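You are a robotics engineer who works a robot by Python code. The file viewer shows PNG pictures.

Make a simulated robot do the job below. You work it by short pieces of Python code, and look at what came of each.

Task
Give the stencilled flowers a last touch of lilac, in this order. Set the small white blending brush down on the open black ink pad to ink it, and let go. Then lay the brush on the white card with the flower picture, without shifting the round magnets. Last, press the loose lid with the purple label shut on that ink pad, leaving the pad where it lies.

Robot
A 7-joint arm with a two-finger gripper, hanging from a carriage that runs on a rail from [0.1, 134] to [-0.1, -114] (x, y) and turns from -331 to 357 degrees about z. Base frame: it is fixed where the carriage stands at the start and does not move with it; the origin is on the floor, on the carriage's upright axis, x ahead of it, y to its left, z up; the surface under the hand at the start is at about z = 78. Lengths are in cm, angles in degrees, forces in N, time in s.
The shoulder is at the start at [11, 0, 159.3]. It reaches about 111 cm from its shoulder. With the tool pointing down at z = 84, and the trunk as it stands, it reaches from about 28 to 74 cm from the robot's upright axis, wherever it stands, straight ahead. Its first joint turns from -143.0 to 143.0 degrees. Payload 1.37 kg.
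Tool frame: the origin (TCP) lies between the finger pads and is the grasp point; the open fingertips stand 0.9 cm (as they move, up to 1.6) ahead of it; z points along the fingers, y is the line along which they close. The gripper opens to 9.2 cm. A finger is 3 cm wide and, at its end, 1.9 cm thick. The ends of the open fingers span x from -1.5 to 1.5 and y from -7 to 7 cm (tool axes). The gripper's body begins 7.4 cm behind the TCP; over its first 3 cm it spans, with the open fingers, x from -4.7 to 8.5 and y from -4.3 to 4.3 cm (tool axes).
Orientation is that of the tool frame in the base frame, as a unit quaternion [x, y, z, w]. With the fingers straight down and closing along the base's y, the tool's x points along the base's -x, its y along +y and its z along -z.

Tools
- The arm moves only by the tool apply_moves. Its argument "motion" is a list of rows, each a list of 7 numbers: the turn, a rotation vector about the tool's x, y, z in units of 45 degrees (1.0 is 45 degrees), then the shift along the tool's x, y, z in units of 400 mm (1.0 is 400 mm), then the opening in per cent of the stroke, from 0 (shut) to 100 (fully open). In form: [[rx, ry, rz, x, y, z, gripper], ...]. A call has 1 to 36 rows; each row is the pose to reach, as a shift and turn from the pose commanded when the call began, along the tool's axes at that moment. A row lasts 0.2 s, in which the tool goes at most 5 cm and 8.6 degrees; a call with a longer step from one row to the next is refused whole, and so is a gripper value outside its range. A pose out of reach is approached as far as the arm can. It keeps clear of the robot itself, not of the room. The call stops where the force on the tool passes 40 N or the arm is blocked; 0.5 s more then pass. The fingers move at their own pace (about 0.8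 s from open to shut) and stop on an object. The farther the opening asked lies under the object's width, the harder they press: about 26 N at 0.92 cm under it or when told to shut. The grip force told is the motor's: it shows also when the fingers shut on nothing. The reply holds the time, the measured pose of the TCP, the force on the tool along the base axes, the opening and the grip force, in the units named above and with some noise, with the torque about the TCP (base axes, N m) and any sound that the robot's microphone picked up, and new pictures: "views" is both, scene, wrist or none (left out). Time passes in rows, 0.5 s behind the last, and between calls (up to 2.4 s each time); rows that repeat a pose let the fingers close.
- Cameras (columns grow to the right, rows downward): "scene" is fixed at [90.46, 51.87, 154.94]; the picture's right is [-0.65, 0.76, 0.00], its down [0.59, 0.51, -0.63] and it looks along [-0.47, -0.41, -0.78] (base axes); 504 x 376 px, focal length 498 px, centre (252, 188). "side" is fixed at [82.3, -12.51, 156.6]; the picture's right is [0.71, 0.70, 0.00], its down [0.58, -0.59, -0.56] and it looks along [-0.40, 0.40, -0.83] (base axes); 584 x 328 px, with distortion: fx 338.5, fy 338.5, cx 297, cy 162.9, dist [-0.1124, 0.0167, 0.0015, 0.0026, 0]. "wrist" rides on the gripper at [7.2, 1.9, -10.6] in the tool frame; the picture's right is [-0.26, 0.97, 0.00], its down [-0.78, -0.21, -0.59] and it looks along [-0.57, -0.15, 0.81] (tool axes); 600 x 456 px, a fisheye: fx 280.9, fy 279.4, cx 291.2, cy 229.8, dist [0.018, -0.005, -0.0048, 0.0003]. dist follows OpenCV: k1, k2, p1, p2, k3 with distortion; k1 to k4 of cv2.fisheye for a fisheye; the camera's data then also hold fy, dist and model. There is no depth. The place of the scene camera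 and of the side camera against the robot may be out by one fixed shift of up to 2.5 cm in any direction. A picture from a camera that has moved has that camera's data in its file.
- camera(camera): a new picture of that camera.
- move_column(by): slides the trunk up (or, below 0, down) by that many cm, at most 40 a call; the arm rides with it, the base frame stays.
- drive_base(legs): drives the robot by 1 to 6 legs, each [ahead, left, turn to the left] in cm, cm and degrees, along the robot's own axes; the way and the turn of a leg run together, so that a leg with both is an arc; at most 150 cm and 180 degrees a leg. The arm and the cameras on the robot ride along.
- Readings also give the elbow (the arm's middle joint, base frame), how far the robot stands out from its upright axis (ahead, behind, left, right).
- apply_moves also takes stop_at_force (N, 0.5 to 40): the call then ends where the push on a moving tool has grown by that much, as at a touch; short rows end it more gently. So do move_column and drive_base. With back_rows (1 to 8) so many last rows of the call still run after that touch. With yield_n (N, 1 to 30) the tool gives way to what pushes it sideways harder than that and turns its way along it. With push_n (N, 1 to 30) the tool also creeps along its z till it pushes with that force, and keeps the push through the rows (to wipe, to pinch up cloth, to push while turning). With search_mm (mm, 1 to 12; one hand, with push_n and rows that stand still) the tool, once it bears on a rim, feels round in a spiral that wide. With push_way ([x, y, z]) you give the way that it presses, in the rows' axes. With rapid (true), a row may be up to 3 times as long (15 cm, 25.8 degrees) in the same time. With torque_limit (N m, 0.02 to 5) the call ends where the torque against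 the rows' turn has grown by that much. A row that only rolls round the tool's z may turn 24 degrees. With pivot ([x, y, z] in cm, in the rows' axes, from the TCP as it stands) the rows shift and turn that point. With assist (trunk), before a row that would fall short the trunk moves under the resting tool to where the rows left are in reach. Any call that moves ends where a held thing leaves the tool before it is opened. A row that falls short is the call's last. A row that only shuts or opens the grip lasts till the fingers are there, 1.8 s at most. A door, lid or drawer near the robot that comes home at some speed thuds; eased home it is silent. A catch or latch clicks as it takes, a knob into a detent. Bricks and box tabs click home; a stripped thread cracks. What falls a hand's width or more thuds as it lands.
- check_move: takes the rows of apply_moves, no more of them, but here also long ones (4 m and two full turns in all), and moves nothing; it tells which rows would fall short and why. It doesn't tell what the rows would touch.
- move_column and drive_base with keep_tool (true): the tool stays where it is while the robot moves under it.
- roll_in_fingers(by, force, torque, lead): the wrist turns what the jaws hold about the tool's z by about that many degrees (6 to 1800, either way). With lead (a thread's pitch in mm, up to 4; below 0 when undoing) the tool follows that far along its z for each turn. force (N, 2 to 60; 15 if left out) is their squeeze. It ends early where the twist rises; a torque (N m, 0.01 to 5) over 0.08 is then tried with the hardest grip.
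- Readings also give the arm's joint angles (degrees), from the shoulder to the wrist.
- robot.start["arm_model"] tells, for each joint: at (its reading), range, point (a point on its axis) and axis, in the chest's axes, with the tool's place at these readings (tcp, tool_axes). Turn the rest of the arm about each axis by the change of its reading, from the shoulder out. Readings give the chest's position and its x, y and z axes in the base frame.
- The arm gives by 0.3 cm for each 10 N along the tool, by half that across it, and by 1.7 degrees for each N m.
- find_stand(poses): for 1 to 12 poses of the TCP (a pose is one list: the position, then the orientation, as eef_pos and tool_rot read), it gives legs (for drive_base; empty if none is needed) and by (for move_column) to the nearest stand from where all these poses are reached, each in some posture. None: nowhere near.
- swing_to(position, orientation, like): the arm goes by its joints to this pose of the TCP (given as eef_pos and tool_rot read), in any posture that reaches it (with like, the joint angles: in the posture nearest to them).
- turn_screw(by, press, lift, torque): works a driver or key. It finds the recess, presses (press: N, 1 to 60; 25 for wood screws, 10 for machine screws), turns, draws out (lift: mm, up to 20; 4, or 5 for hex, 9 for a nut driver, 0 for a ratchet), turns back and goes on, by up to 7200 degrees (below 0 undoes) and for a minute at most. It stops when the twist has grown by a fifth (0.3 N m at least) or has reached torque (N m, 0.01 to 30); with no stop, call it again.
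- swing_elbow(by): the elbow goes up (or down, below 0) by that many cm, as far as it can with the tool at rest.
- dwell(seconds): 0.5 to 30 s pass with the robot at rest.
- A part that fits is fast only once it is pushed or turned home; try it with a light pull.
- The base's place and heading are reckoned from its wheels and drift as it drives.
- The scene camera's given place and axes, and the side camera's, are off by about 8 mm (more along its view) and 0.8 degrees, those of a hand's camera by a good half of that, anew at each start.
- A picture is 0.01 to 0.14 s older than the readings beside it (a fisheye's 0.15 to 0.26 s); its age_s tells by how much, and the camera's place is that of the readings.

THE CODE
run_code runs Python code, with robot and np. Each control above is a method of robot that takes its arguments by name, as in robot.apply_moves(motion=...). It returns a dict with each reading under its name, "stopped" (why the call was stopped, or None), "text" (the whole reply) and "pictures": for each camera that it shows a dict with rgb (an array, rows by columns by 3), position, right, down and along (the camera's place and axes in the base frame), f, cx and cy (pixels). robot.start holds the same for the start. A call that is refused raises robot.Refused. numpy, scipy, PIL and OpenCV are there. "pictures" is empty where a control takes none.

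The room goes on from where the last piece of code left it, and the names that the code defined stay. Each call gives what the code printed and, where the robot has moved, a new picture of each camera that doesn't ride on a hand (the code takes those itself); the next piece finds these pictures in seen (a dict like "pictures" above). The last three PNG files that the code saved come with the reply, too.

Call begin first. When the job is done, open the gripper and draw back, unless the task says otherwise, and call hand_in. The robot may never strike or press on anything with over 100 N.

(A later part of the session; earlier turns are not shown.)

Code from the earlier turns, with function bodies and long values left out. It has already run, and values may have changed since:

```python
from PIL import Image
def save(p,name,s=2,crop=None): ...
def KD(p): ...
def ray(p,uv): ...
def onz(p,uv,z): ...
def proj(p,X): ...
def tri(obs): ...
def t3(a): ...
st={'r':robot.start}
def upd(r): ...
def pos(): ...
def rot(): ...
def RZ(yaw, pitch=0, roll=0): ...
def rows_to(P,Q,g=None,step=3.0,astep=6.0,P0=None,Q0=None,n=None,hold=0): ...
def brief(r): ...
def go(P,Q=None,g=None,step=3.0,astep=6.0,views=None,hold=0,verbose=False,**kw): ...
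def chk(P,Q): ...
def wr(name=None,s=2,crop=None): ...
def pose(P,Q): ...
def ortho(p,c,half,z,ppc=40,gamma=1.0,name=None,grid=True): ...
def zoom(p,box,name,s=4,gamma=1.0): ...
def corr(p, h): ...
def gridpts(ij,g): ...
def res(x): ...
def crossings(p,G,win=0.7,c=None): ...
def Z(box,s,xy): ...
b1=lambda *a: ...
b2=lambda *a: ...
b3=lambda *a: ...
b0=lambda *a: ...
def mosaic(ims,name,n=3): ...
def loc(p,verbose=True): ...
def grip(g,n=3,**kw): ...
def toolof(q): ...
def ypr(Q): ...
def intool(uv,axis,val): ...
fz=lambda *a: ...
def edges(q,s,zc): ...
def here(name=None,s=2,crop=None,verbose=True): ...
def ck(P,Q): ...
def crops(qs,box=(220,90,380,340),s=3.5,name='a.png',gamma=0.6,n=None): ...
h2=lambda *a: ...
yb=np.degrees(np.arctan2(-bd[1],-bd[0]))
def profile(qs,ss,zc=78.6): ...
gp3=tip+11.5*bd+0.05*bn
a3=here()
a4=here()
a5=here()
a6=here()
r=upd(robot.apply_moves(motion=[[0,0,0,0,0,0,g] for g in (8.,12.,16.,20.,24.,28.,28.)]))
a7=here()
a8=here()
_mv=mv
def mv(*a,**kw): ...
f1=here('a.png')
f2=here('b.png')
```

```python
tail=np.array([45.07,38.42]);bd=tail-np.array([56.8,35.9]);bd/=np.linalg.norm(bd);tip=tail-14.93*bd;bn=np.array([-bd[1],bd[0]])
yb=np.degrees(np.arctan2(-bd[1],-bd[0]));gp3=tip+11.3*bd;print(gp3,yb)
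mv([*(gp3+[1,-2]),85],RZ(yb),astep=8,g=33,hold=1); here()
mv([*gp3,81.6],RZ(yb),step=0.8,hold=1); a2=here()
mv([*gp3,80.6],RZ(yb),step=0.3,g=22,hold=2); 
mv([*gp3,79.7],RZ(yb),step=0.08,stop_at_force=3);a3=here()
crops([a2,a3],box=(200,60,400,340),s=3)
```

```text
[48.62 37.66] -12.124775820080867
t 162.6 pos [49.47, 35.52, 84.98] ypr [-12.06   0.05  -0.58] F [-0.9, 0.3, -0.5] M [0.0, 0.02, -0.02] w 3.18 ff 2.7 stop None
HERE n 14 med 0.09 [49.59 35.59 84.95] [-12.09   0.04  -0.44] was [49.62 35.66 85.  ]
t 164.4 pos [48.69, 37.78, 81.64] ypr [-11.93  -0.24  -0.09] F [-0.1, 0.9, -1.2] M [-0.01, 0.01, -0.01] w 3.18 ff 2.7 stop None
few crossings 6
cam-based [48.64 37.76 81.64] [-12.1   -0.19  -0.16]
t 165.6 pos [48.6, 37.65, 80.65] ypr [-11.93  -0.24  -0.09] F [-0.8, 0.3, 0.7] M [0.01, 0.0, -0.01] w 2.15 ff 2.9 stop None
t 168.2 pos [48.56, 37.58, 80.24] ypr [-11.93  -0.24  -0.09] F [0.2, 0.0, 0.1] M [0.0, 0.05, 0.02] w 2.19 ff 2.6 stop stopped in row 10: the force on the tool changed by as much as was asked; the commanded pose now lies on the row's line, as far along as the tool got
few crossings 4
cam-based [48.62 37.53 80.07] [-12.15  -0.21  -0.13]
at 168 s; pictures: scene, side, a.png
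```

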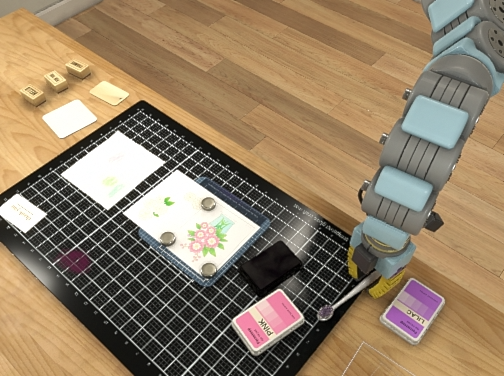

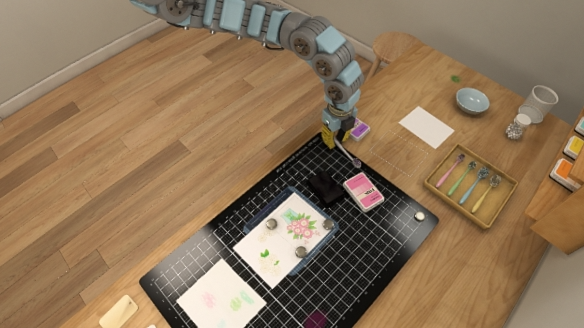

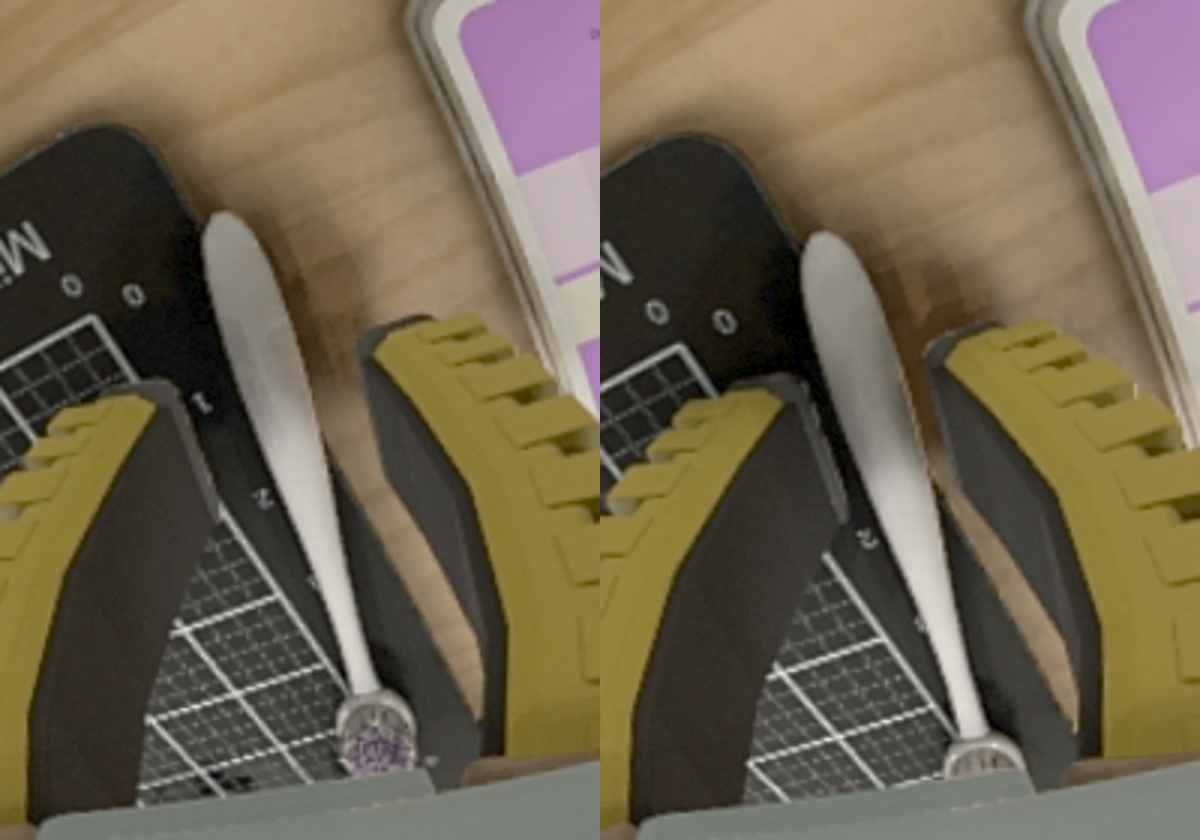

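```python
r=upd(robot.apply_moves(motion=[[0,0,0,0,0,0,g] for g in (15.,11.,8.,8.,8.)]));brief(r);st['g']=8
a4=here()
st['P']=np.array([48.6,37.6,80.08]);st['Q']=RZ(yb,-0.2,-0.1)
mv([48.55,37.55,80.23],RZ(yb),step=0.1)
mv([47.6,35.1,80.23],RZ(-2),step=0.25,astep=2,hold=1)
a5=here()
crops([a4,a5],box=(200,60,400,340),s=3)
```

```text
t 169.6 pos [48.51, 37.63, 80.24] ypr [-11.93  -0.24  -0.09] F [-0.1, 0.4, -0.1] M [-0.02, -0.01, 0.02] w 1.0 ff 5.7 stop None
few crossings 6
cam-based [48.56 37.58 80.07] [-12.15  -0.2   -0.14]
t 170.2 pos [48.51, 37.71, 80.23] ypr [-11.93  -0.24  -0.09] F [0.6, 0.1, -0.8] M [-0.02, 0.0, 0.02] w 0.97 ff 5.9 stop None
t 172.9 pos [47.65, 35.21, 80.24] ypr [-1.95  0.23 -0.12] F [-0.1, -0.3, 1.0] M [0.01, -0.01, 0.01] w 0.89 ff 4.5 stop None
few crossings 7
cam-based [47.68 35.07 80.27] [-2.2   0.17  0.01]
at 173 s; pictures: scene, side, a.png
```

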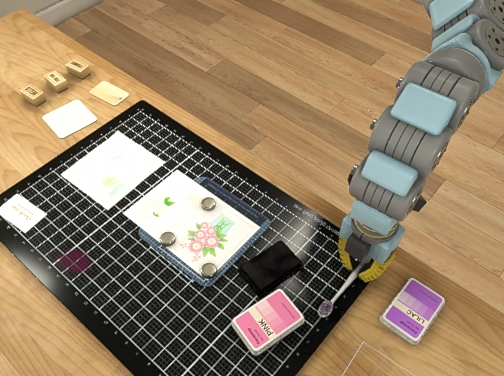

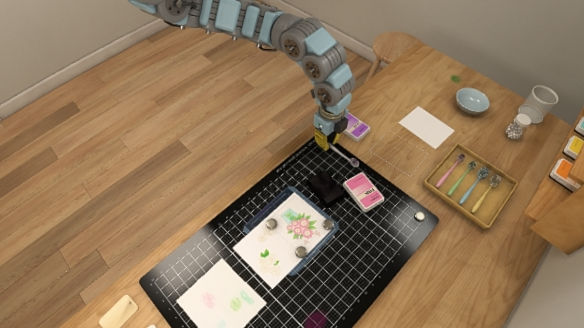

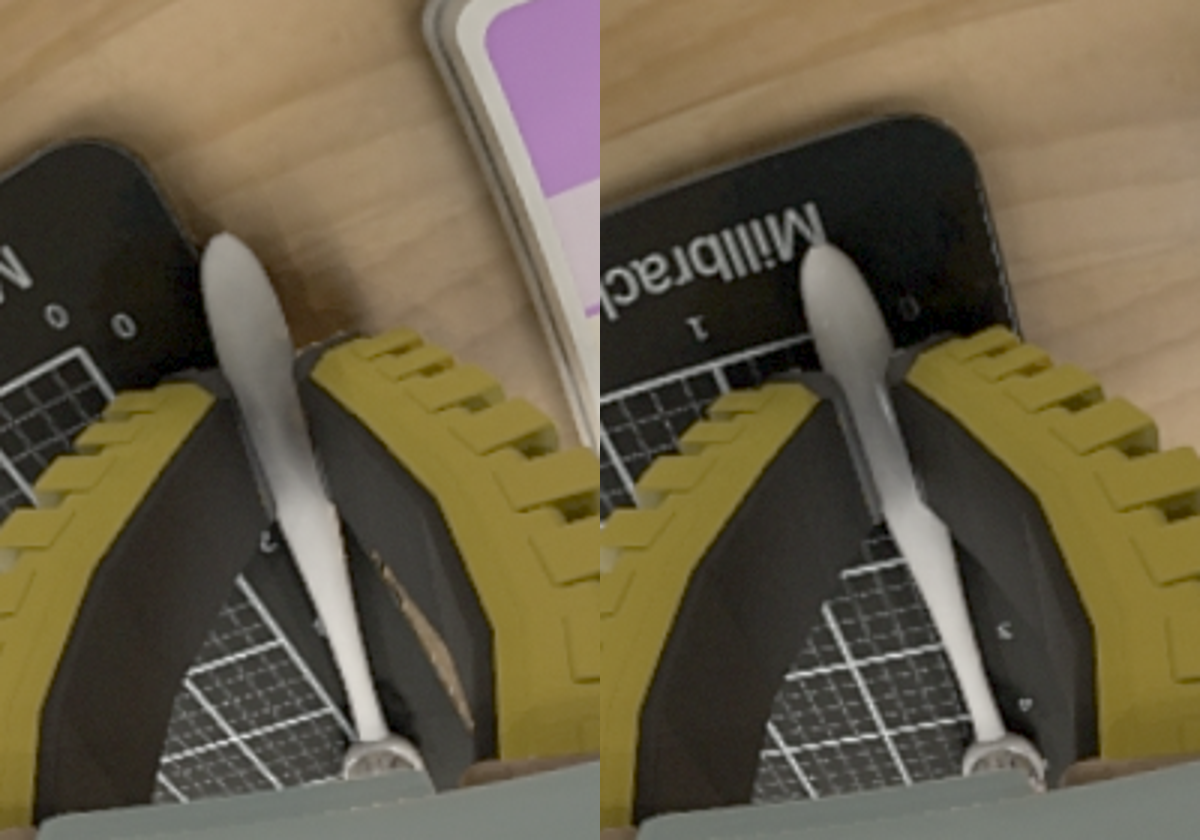

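```python
r=upd(robot.apply_moves(motion=[[0,0,0,0,0,0,g] for g in (13.,18.,23.,28.,28.)]));brief(r);st['g']=28
mv([47.6,35.1,83.5],step=0.6)
mv([52,33,86],RZ(0),g=100,hold=3); f1=here()
mv([49,33,86],RZ(88),astep=8,hold=2); f2=here('b.png')
mosaic([ortho(k,(52,34),(10,6),78.5,ppc=45,gamma=0.7) for k in (f1,f2)],'c.png',2)
```

```text
t 174.1 pos [47.62, 35.21, 80.23] ypr [-1.95  0.23 -0.12] F [0.2, 0.0, -0.5] M [-0.01, 0.01, 0.01] w 2.71 ff 2.5 stop None
t 175.8 pos [47.54, 35.15, 83.53] ypr [-1.83  0.23 -0.  ] F [0.7, -0.1, 0.3] M [0.0, 0.0, 0.03] w 2.71 ff 3.0 stop None
t 176.9 pos [51.99, 33.17, 85.98] ypr [ 0.34  0.11 -0.11] F [-0.3, -0.1, -0.3] M [0.02, -0.01, 0.0] w 9.2 ff 0.1 stop None
HERE n 29 med 0.06 [52.09 33.08 85.92] [ 0.15 -0.04 -0.04] was [52. 33. 86.]
t 179.6 pos [48.92, 33.0, 86.15] ypr [88.06 -0.08 -0.08] F [-0.1, 0.1, -0.3] M [0.0, -0.04, -0.02] w 9.2 ff 0.0 stop None
HERE n 29 med 0.07 [48.97 32.99 86.09] [87.6  -0.13  0.05] was [49. 33. 86.]
at 180 s; pictures: scene, side, b.png, c.png
```

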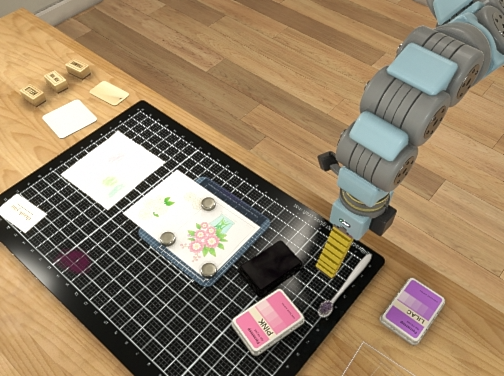

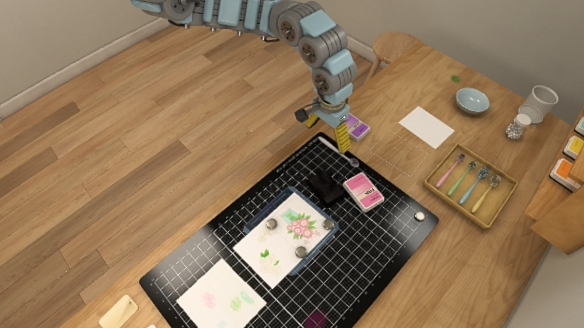

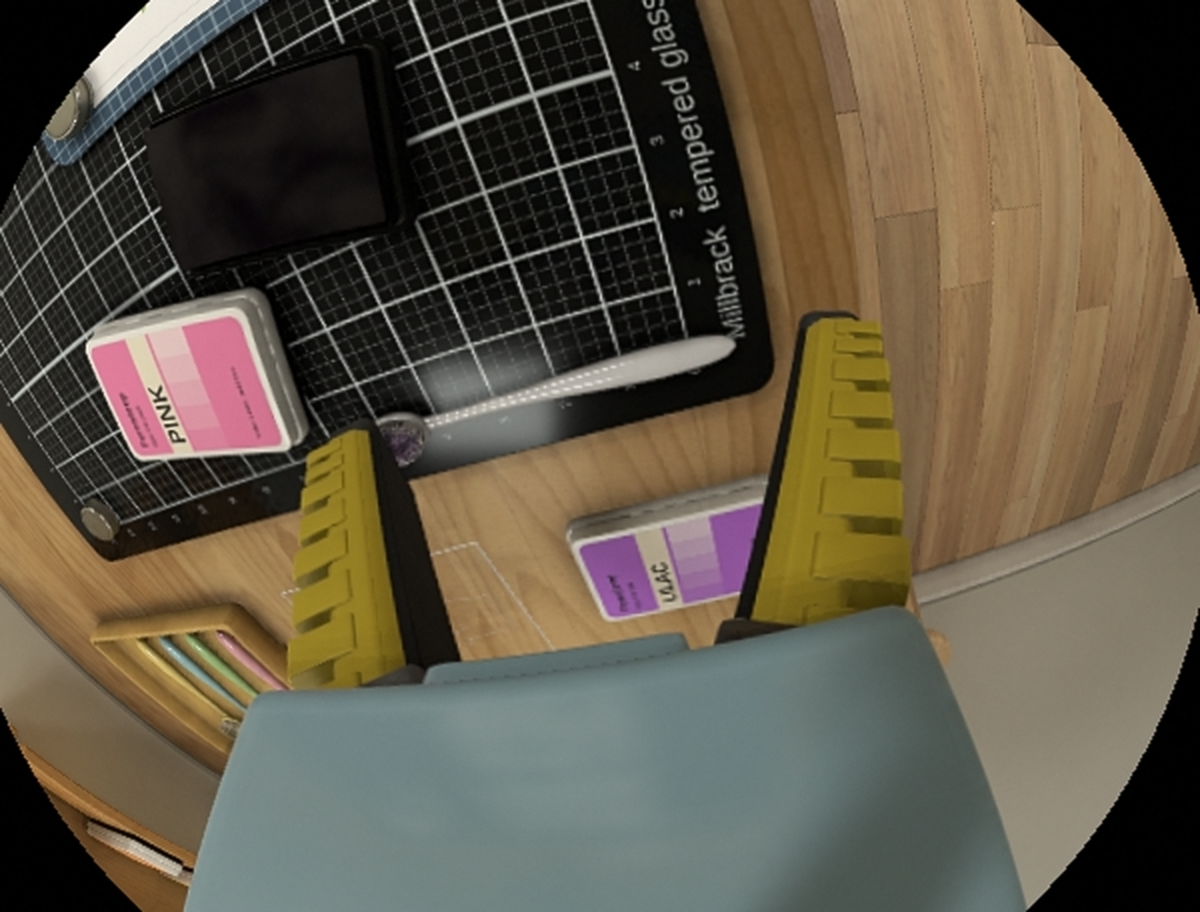

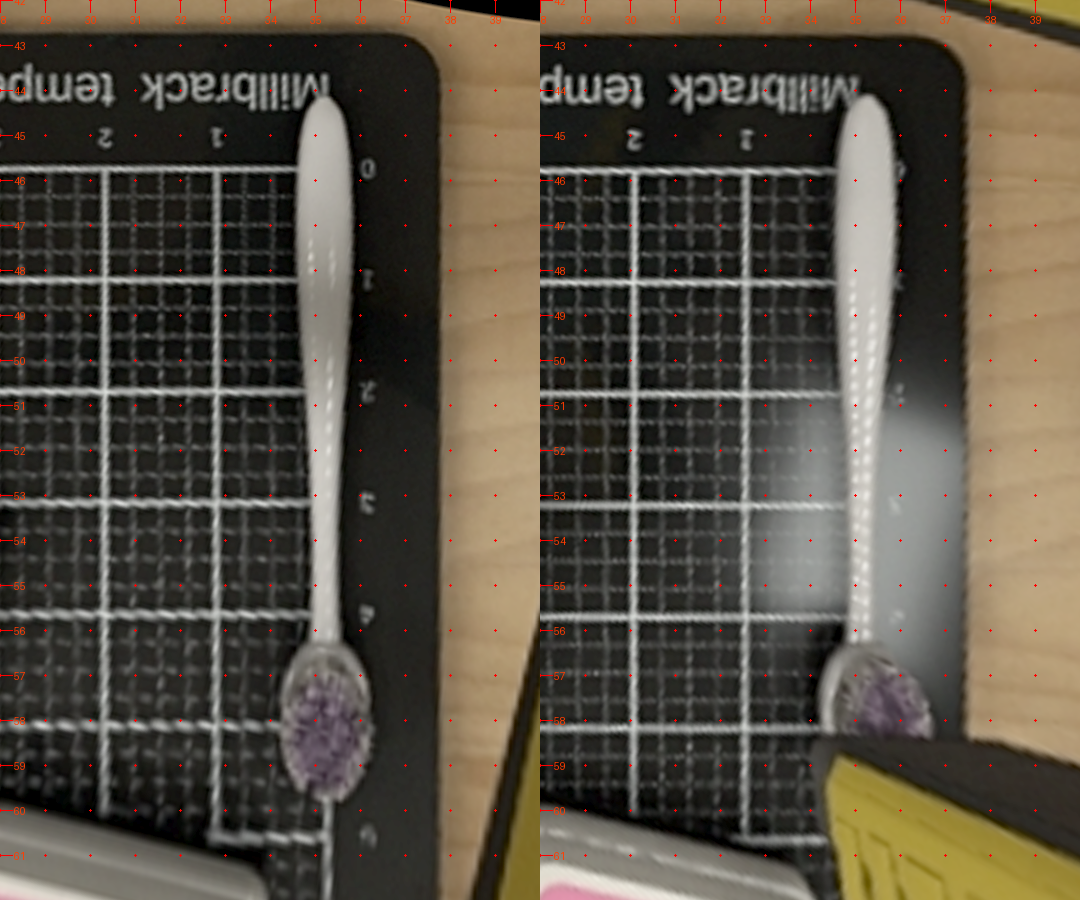

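```python
ck([44.2,36.15,81],RZ(90)); ck([44.2,32,81],RZ(90))
mv([44.2,36.15,83],RZ(90),g=13,hold=3); a1=here()
mv([44.2,36.15,81.8],RZ(90),step=0.4,hold=1)
mv([44.2,36.15,80.6],RZ(90),step=0.08,stop_at_force=2.5); a2=here('a.png')
```

```text
every row is in reach
every row is in reach
t 180.9 pos [43.99, 36.14, 82.98] ypr [90.16  0.    0.  ] F [-0.1, -0.7, 0.8] M [0.02, 0.01, 0.0] w 1.35 ff 3.7 stop None
HERE n 19 med 0.04 [44.15 36.09 82.97] [89.91 -0.02  0.06] was [44.2  36.15 83.  ]
t 182.0 pos [44.15, 36.22, 81.95] ypr [90.16  0.16  0.  ] F [-0.6, -0.7, 0.7] M [-0.01, -0.04, 0.02] w 1.35 ff 3.4 stop None
t 185.8 pos [44.13, 36.26, 80.87] ypr [90.81  0.    0.  ] F [-0.1, -0.4, 0.8] M [-0.03, -0.02, 0.0] w 1.35 ff 3.0 stop stopped in row 16: the force on the tool changed by as much as was asked; the commanded pose now lies on the row's line, as far along as the tool got
HERE n 16 med 0.03 [44.25 36.18 80.79] [90.41  0.02  0.03] was [44.13 36.26 80.87]
at 186 s; pictures: scene, side, a.png
```

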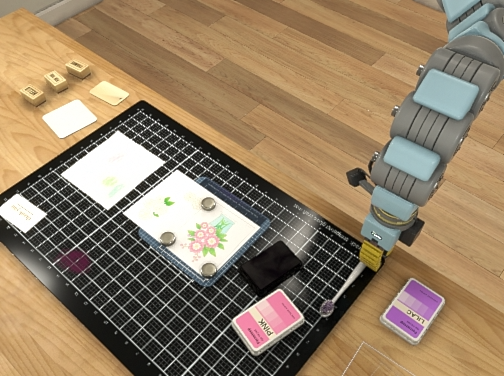

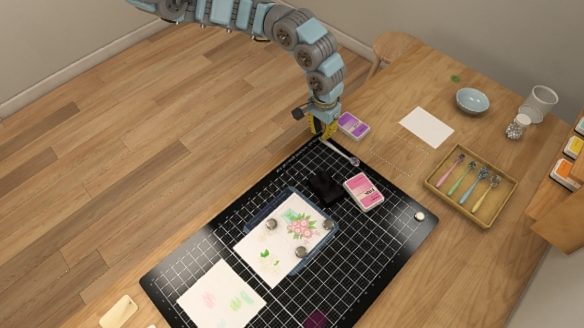

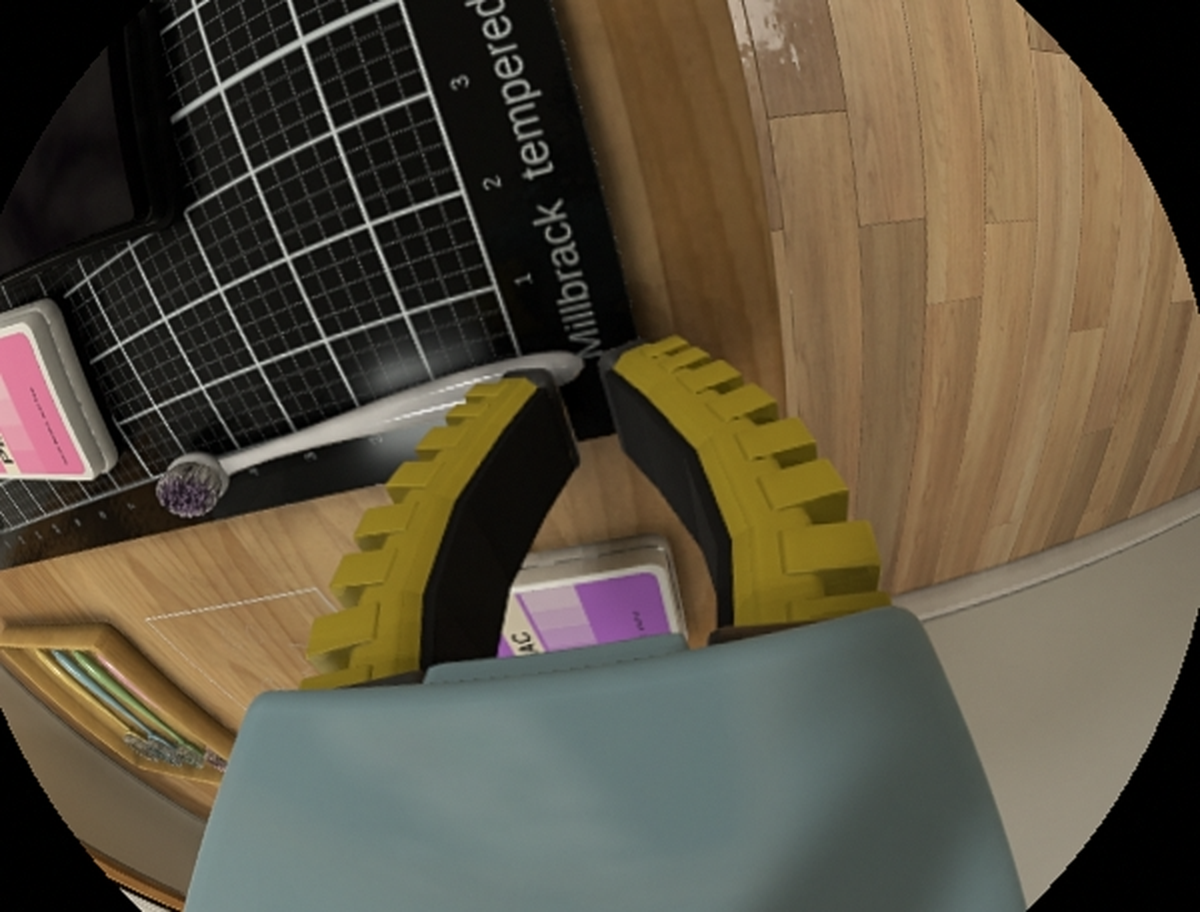

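```python
def slide(d,n,push=2.5):
    rows=[[0,0,0,d*i/n/40,0,0,float(st['g'])] for i in range(1,n+1)]
    r=upd(robot.apply_moves(motion=rows,push_n=push));brief(r);print([l for l in r['text'].split('\n') if ':' not in l[:32] or 'stop' in l or 'mean' in l])
    return r
slide(0.8,10); a3=here()
slide(0.8,10); a4=here()
crops([a2,a3,a4],box=(50,140,330,290),s=3.5,n=1)
```

```text
t 188.2 pos [44.28, 35.61, 80.97] ypr [90.81 -0.08 -0.08] F [-0.5, 0.6, 3.1] M [0.01, -0.02, 0.0] w 1.35 ff 3.1 stop None
["joints allow a turn about the tool's z of: [260.0, -110.0]"]
HERE n 17 med 0.03 [44.27 35.48 80.82] [90.42 -0.08 -0.  ] was [44.25 36.18 80.79]
t 190.6 pos [44.3, 34.74, 80.96] ypr [90.65 -0.16 -0.16] F [0.0, 1.4, 3.5] M [0.02, -0.06, 0.06] w 1.35 ff 2.5 stop None
["joints allow a turn about the tool's z of: [260.0, -100.0]"]
HERE n 19 med 0.04 [44.3  34.68 80.87] [90.44 -0.1   0.01] was [44.27 35.48 80.82]
at 191 s; pictures: scene, side, a.png
```

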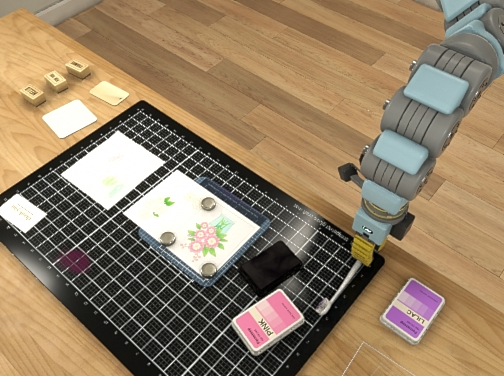

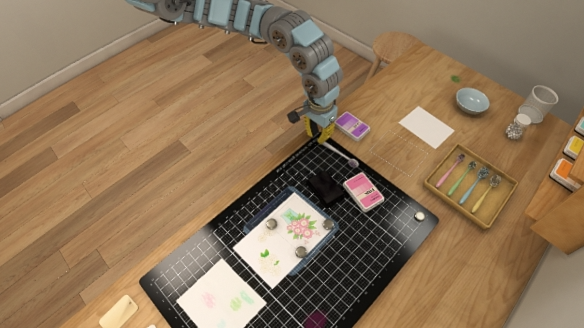

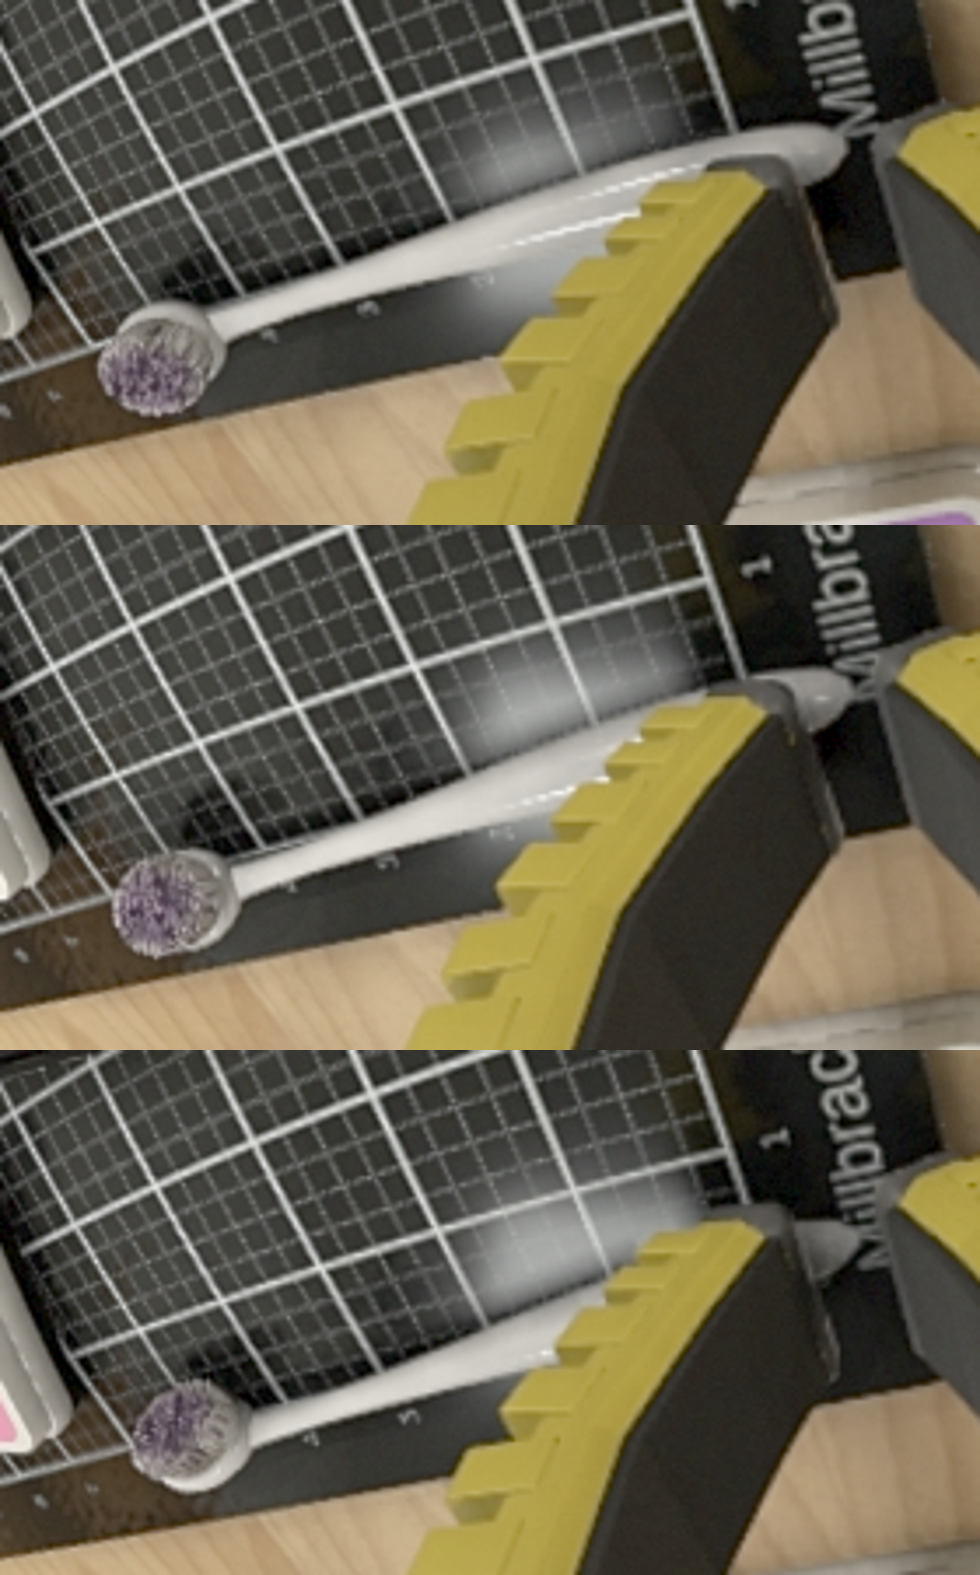

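```python
slide(0.8,10); a5=here()
slide(0.8,10); a6=here()
crops([a4,a5,a6],box=(50,140,330,290),s=3.5,n=1)
```

```text
t 192.9 pos [44.3, 33.87, 81.18] ypr [90.49  0.   -0.16] F [0.2, 0.2, 2.0] M [-0.01, -0.07, -0.01] w 1.35 ff 2.9 stop None
["joints allow a turn about the tool's z of: [260.0, -100.0]"]
HERE n 20 med 0.05 [44.32 33.84 80.98] [90.33 -0.06 -0.06] was [44.3  34.68 80.87]
t 195.2 pos [44.29, 32.96, 80.91] ypr [90.65  0.    0.  ] F [-0.3, 0.8, -0.9] M [0.03, 0.03, 0.0] w 1.35 ff 3.6 stop None
["joints allow a turn about the tool's z of: [260.0, -100.0]"]
HERE n 21 med 0.05 [44.27 32.95 80.82] [90.39 -0.05  0.09] was [44.32 33.84 80.98]
at 195 s; pictures: scene, side, a.png
```

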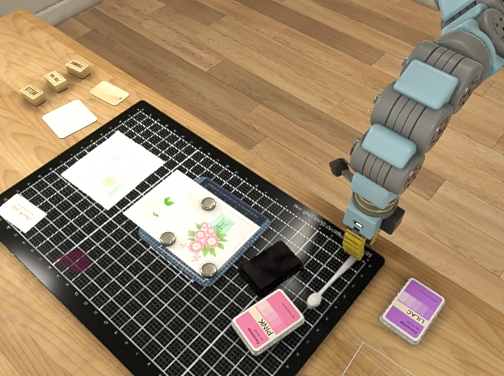

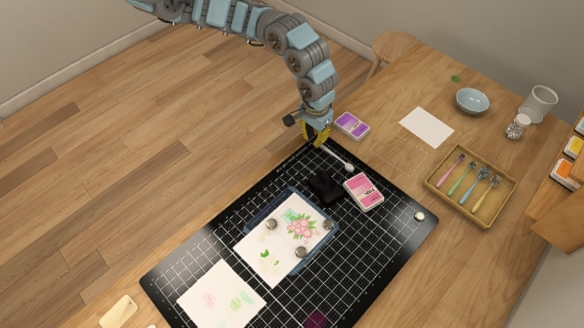

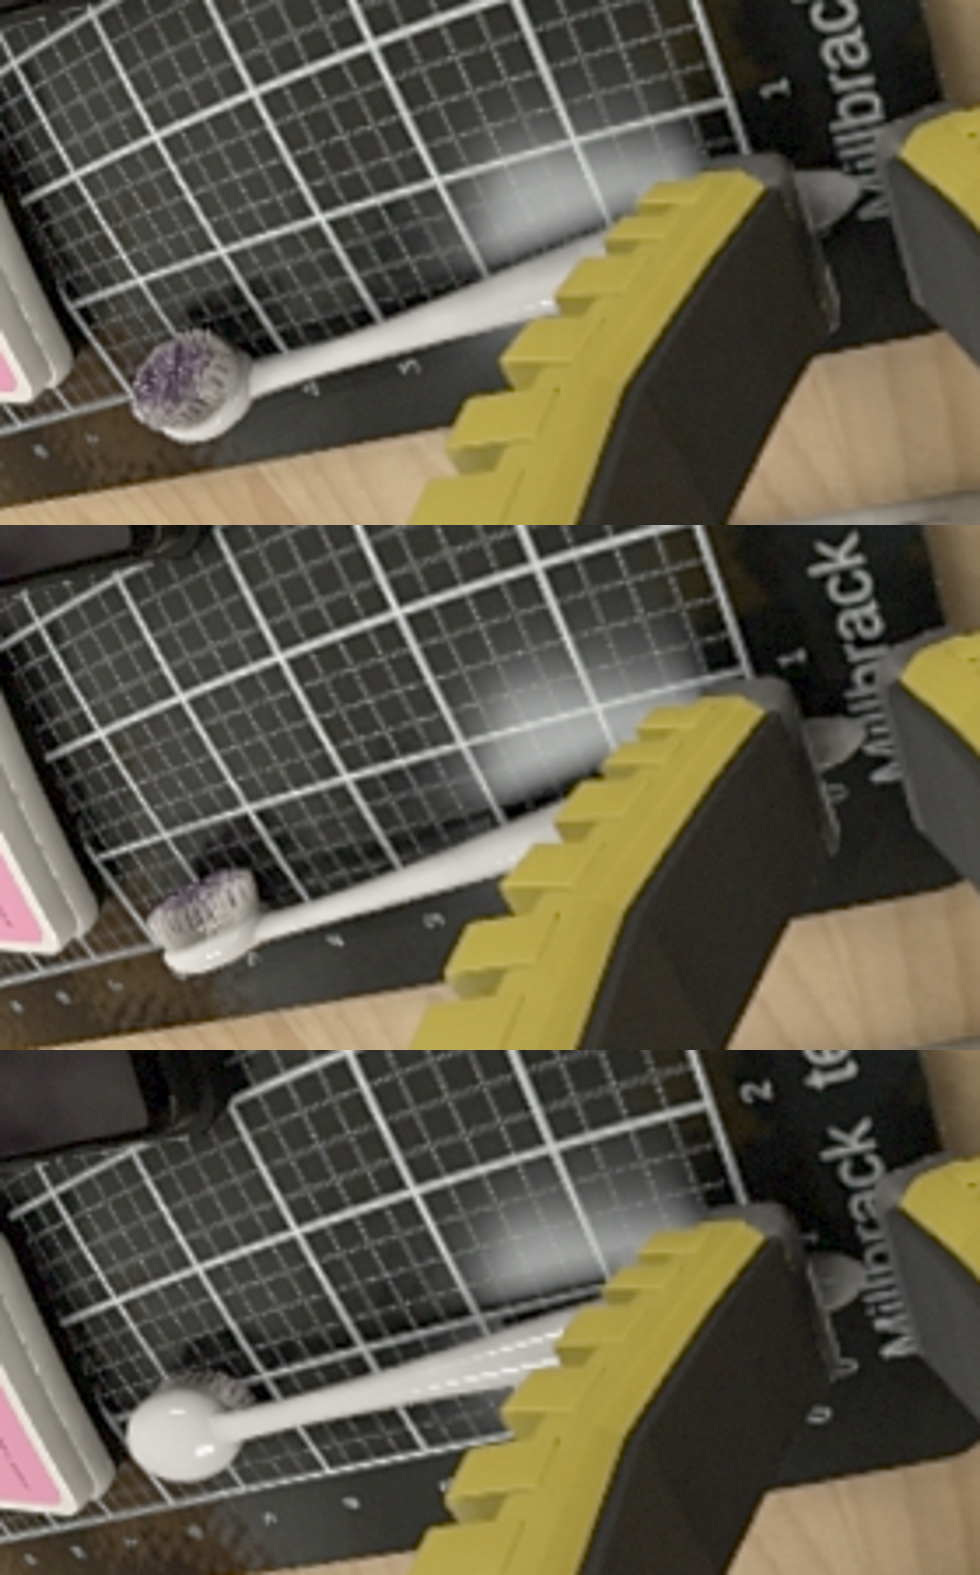

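```python
mv(st['P']+[0,0,0.8],step=0.15)
mv(st['P']+[0,0,3],step=0.8)
mv([51,30,86.5],RZ(88),g=100,hold=3); f2=here('a.png')
mv([54,31,86],RZ(0),astep=8,hold=2); f1=here('b.png')
mosaic([ortho(k,(53,29),(11,9),78.9,ppc=45,gamma=0.7) for k in (f1,f2)],'c.png',2)
```

```text
t 196.8 pos [44.17, 33.04, 81.77] ypr [90.65  0.    0.  ] F [-0.4, -0.3, -0.2] M [-0.02, -0.04, 0.02] w 1.35 ff 3.0 stop None
t 198.1 pos [44.21, 33.08, 84.7] ypr [90.57  0.08 -0.08] F [0.1, -0.6, -0.2] M [-0.02, -0.01, -0.02] w 1.35 ff 3.8 stop None
t 199.3 pos [50.91, 29.89, 86.66] ypr [88.06 -0.   -0.16] F [-0.8, 0.1, 0.0] M [-0.04, 0.01, 0.05] w 9.18 ff 0.0 stop None
HERE n 28 med 0.08 [51.02 29.94 86.53] [87.71 -0.   -0.03] was [51.  30.  86.5]
t 202.0 pos [53.95, 31.3, 86.12] ypr [ 0.23 -0.11 -0.46] F [0.1, -0.1, 0.1] M [-0.01, 0.0, 0.0] w 9.18 ff 0.2 stop None
HERE n 28 med 0.06 [54.04 31.16 86.07] [ 0.29 -0.23 -0.44] was [54. 31. 86.]
at 202 s; pictures: scene, side, a.png, b.png, c.png
```

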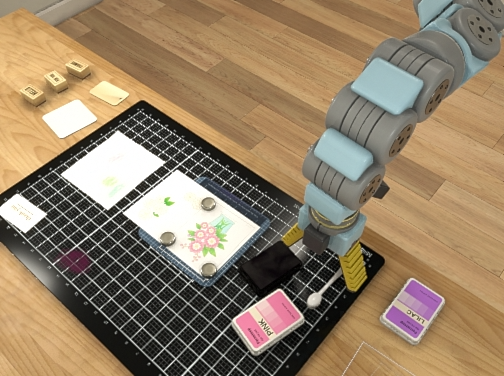

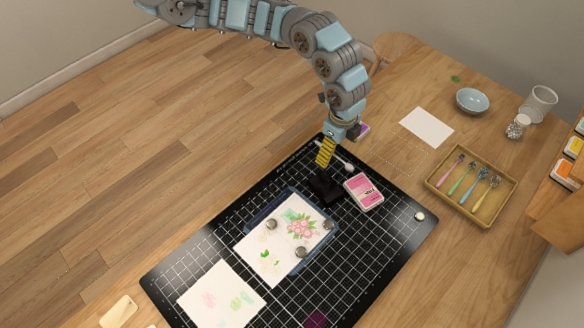

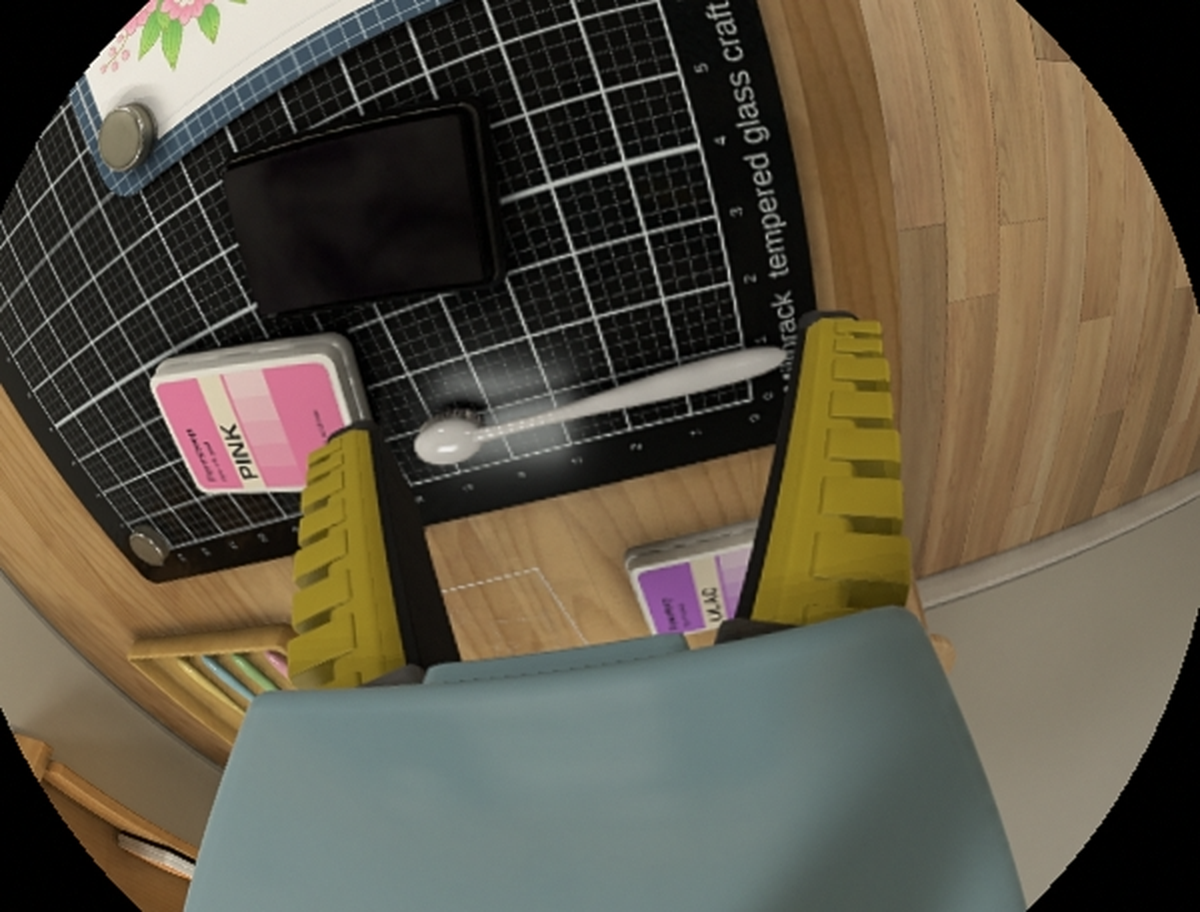

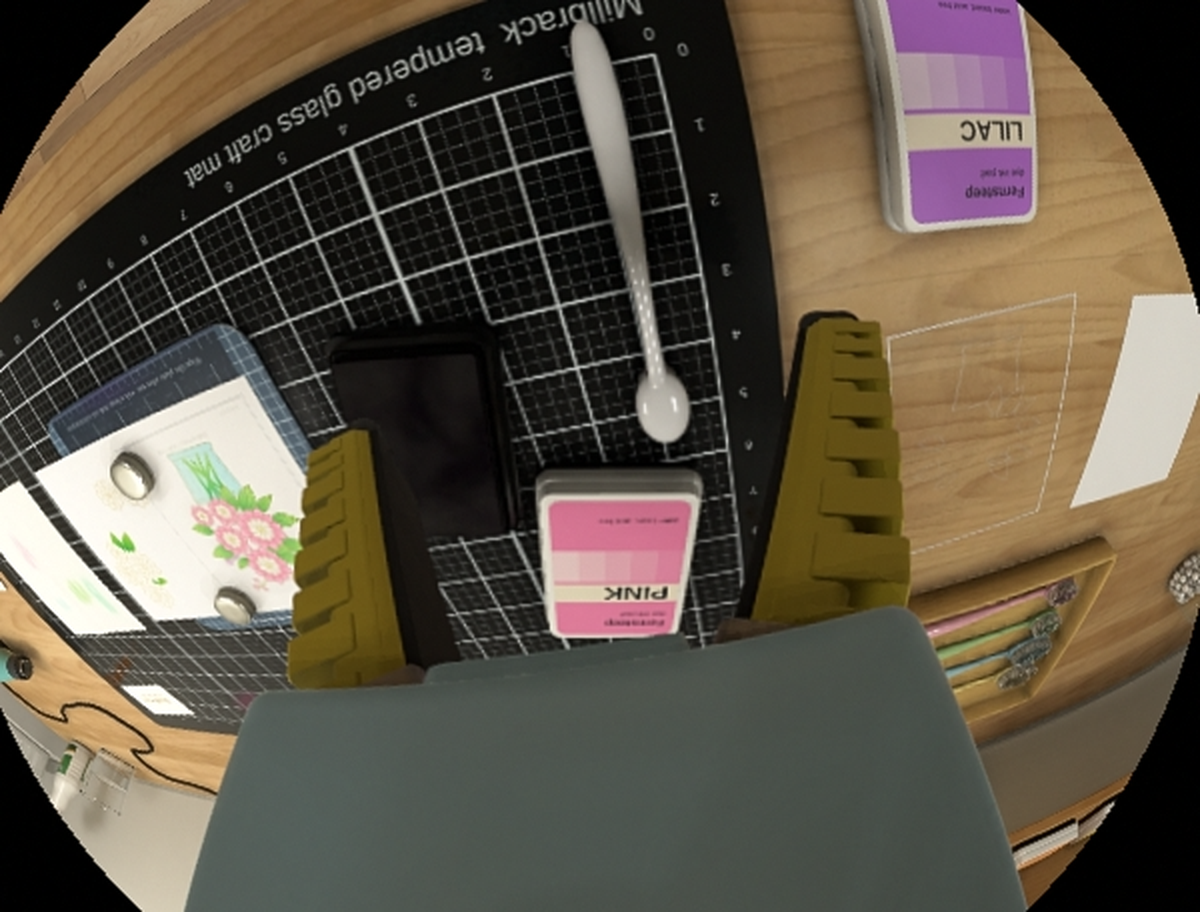

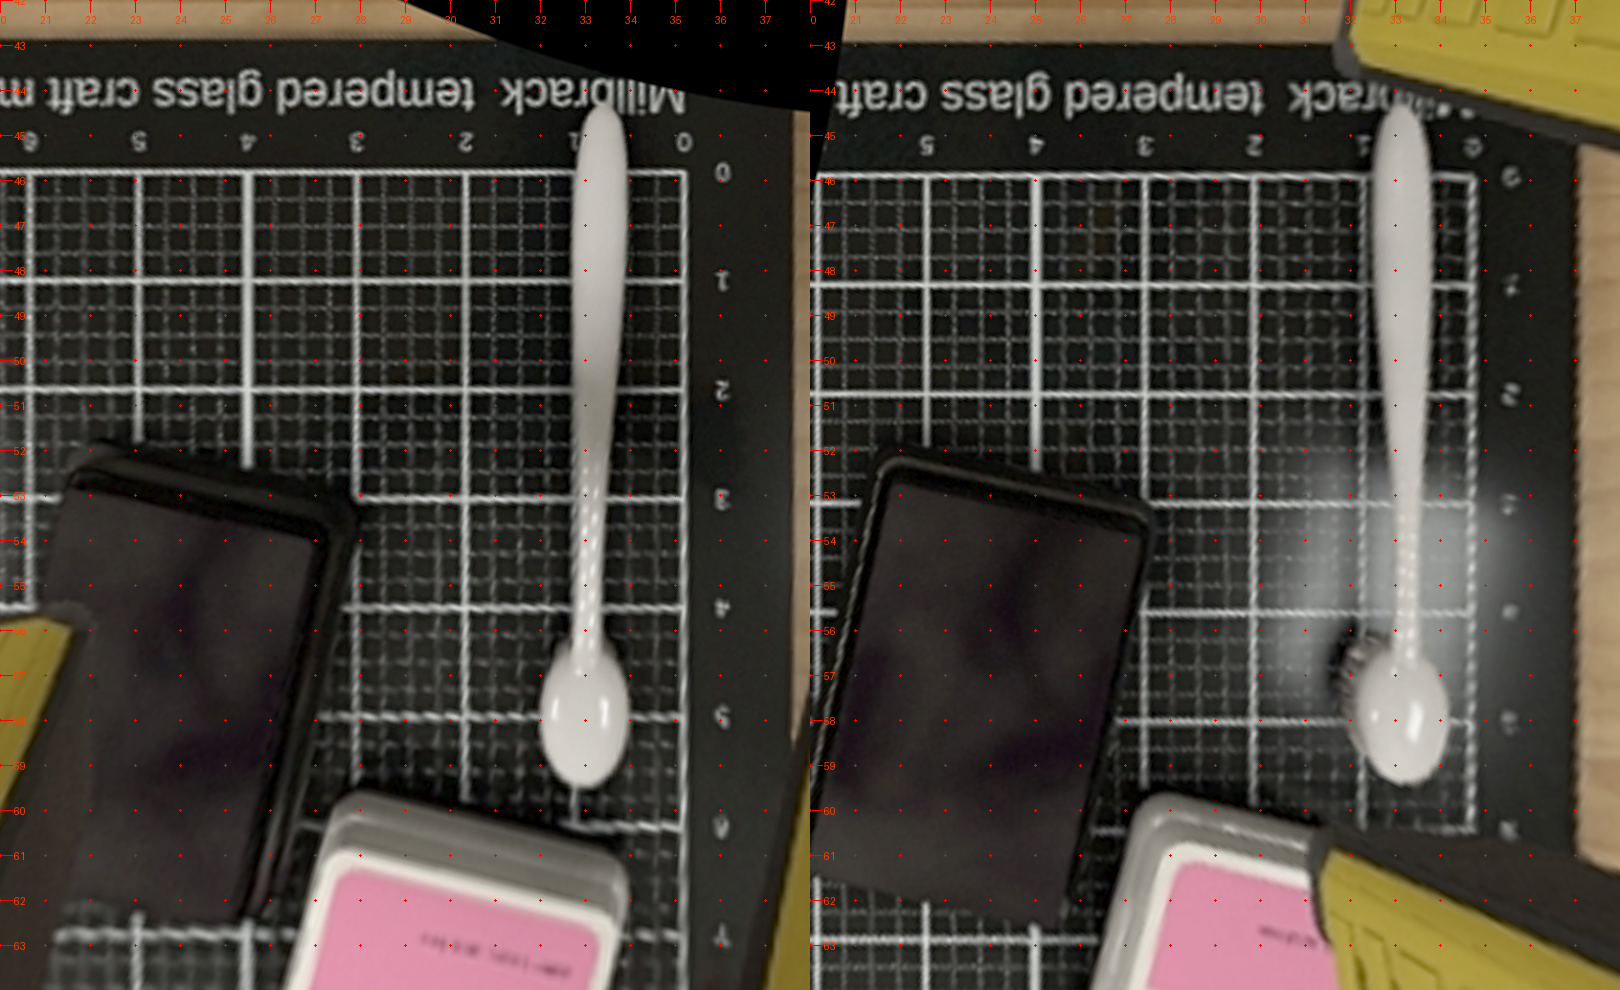

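```python
PV=[f1,f2]
mv([57,24,85],RZ(-13),hold=2); PV.append(here())
mv([50,25.5,84],RZ(-13),hold=2); PV.append(here())
mv([58.5,27,85],RZ(77),astep=8,hold=2); PV.append(here())
mv([56.5,20,85],RZ(77),astep=8,hold=2); PV.append(here())
def zoomat(q,X,half=(80,80),s=4,gamma=0.4):
    u,v=proj(q,X)[0]; box=(int(u-half[0]),int(v-half[1]),int(u+half[0]),int(v+half[1]))
    im=Image.fromarray((255*(np.array(q['rgb'])/255.)**gamma).astype(np.uint8)).crop(box)
    return im.resize((im.width*s,im.height*s),Image.BICUBIC),box
zz=[zoomat(k,(57.3,23.7,79),(100,90)) for k in PV[2:]]
mosaic([z[0] for z in zz],'a.png',2)
```

```text
t 203.1 pos [56.86, 23.95, 85.02] ypr [-12.74   0.37   0.19] F [0.2, 0.6, 0.0] M [0.01, -0.04, -0.01] w 9.18 ff 0.0 stop None
HERE n 42 med 0.09 [56.92 23.88 84.9 ] [-13.04   0.14   0.09] was [57. 24. 85.]
t 204.2 pos [50.07, 25.73, 84.07] ypr [-12.74   0.13   0.1 ] F [0.2, 0.0, 0.2] M [0.01, -0.01, 0.03] w 9.18 ff 0.0 stop None
HERE n 23 med 0.05 [50.02 25.59 84.01] [-13.05  -0.12   0.28] was [50.  25.5 84. ]
t 207.2 pos [58.47, 27.09, 84.99] ypr [77.18  0.04  0.32] F [0.6, 0.9, 1.1] M [0.01, 0.01, -0.01] w 9.18 ff 0.1 stop None
HERE n 45 med 0.1 [58.56 26.99 84.95] [76.95 -0.03  0.27] was [58.5 27.  85. ]
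t 208.3 pos [56.53, 20.08, 85.2] ypr [77.34  0.05 -0.25] F [0.2, 0.0, -0.4] M [0.02, 0.03, -0.01] w 9.18 ff 0.1 stop None
HERE n 36 med 0.13 [56.47 19.98 85.07] [76.95 -0.2  -0.31] was [56.5 20.  85. ]
at 208 s; pictures: scene, side, a.png
```

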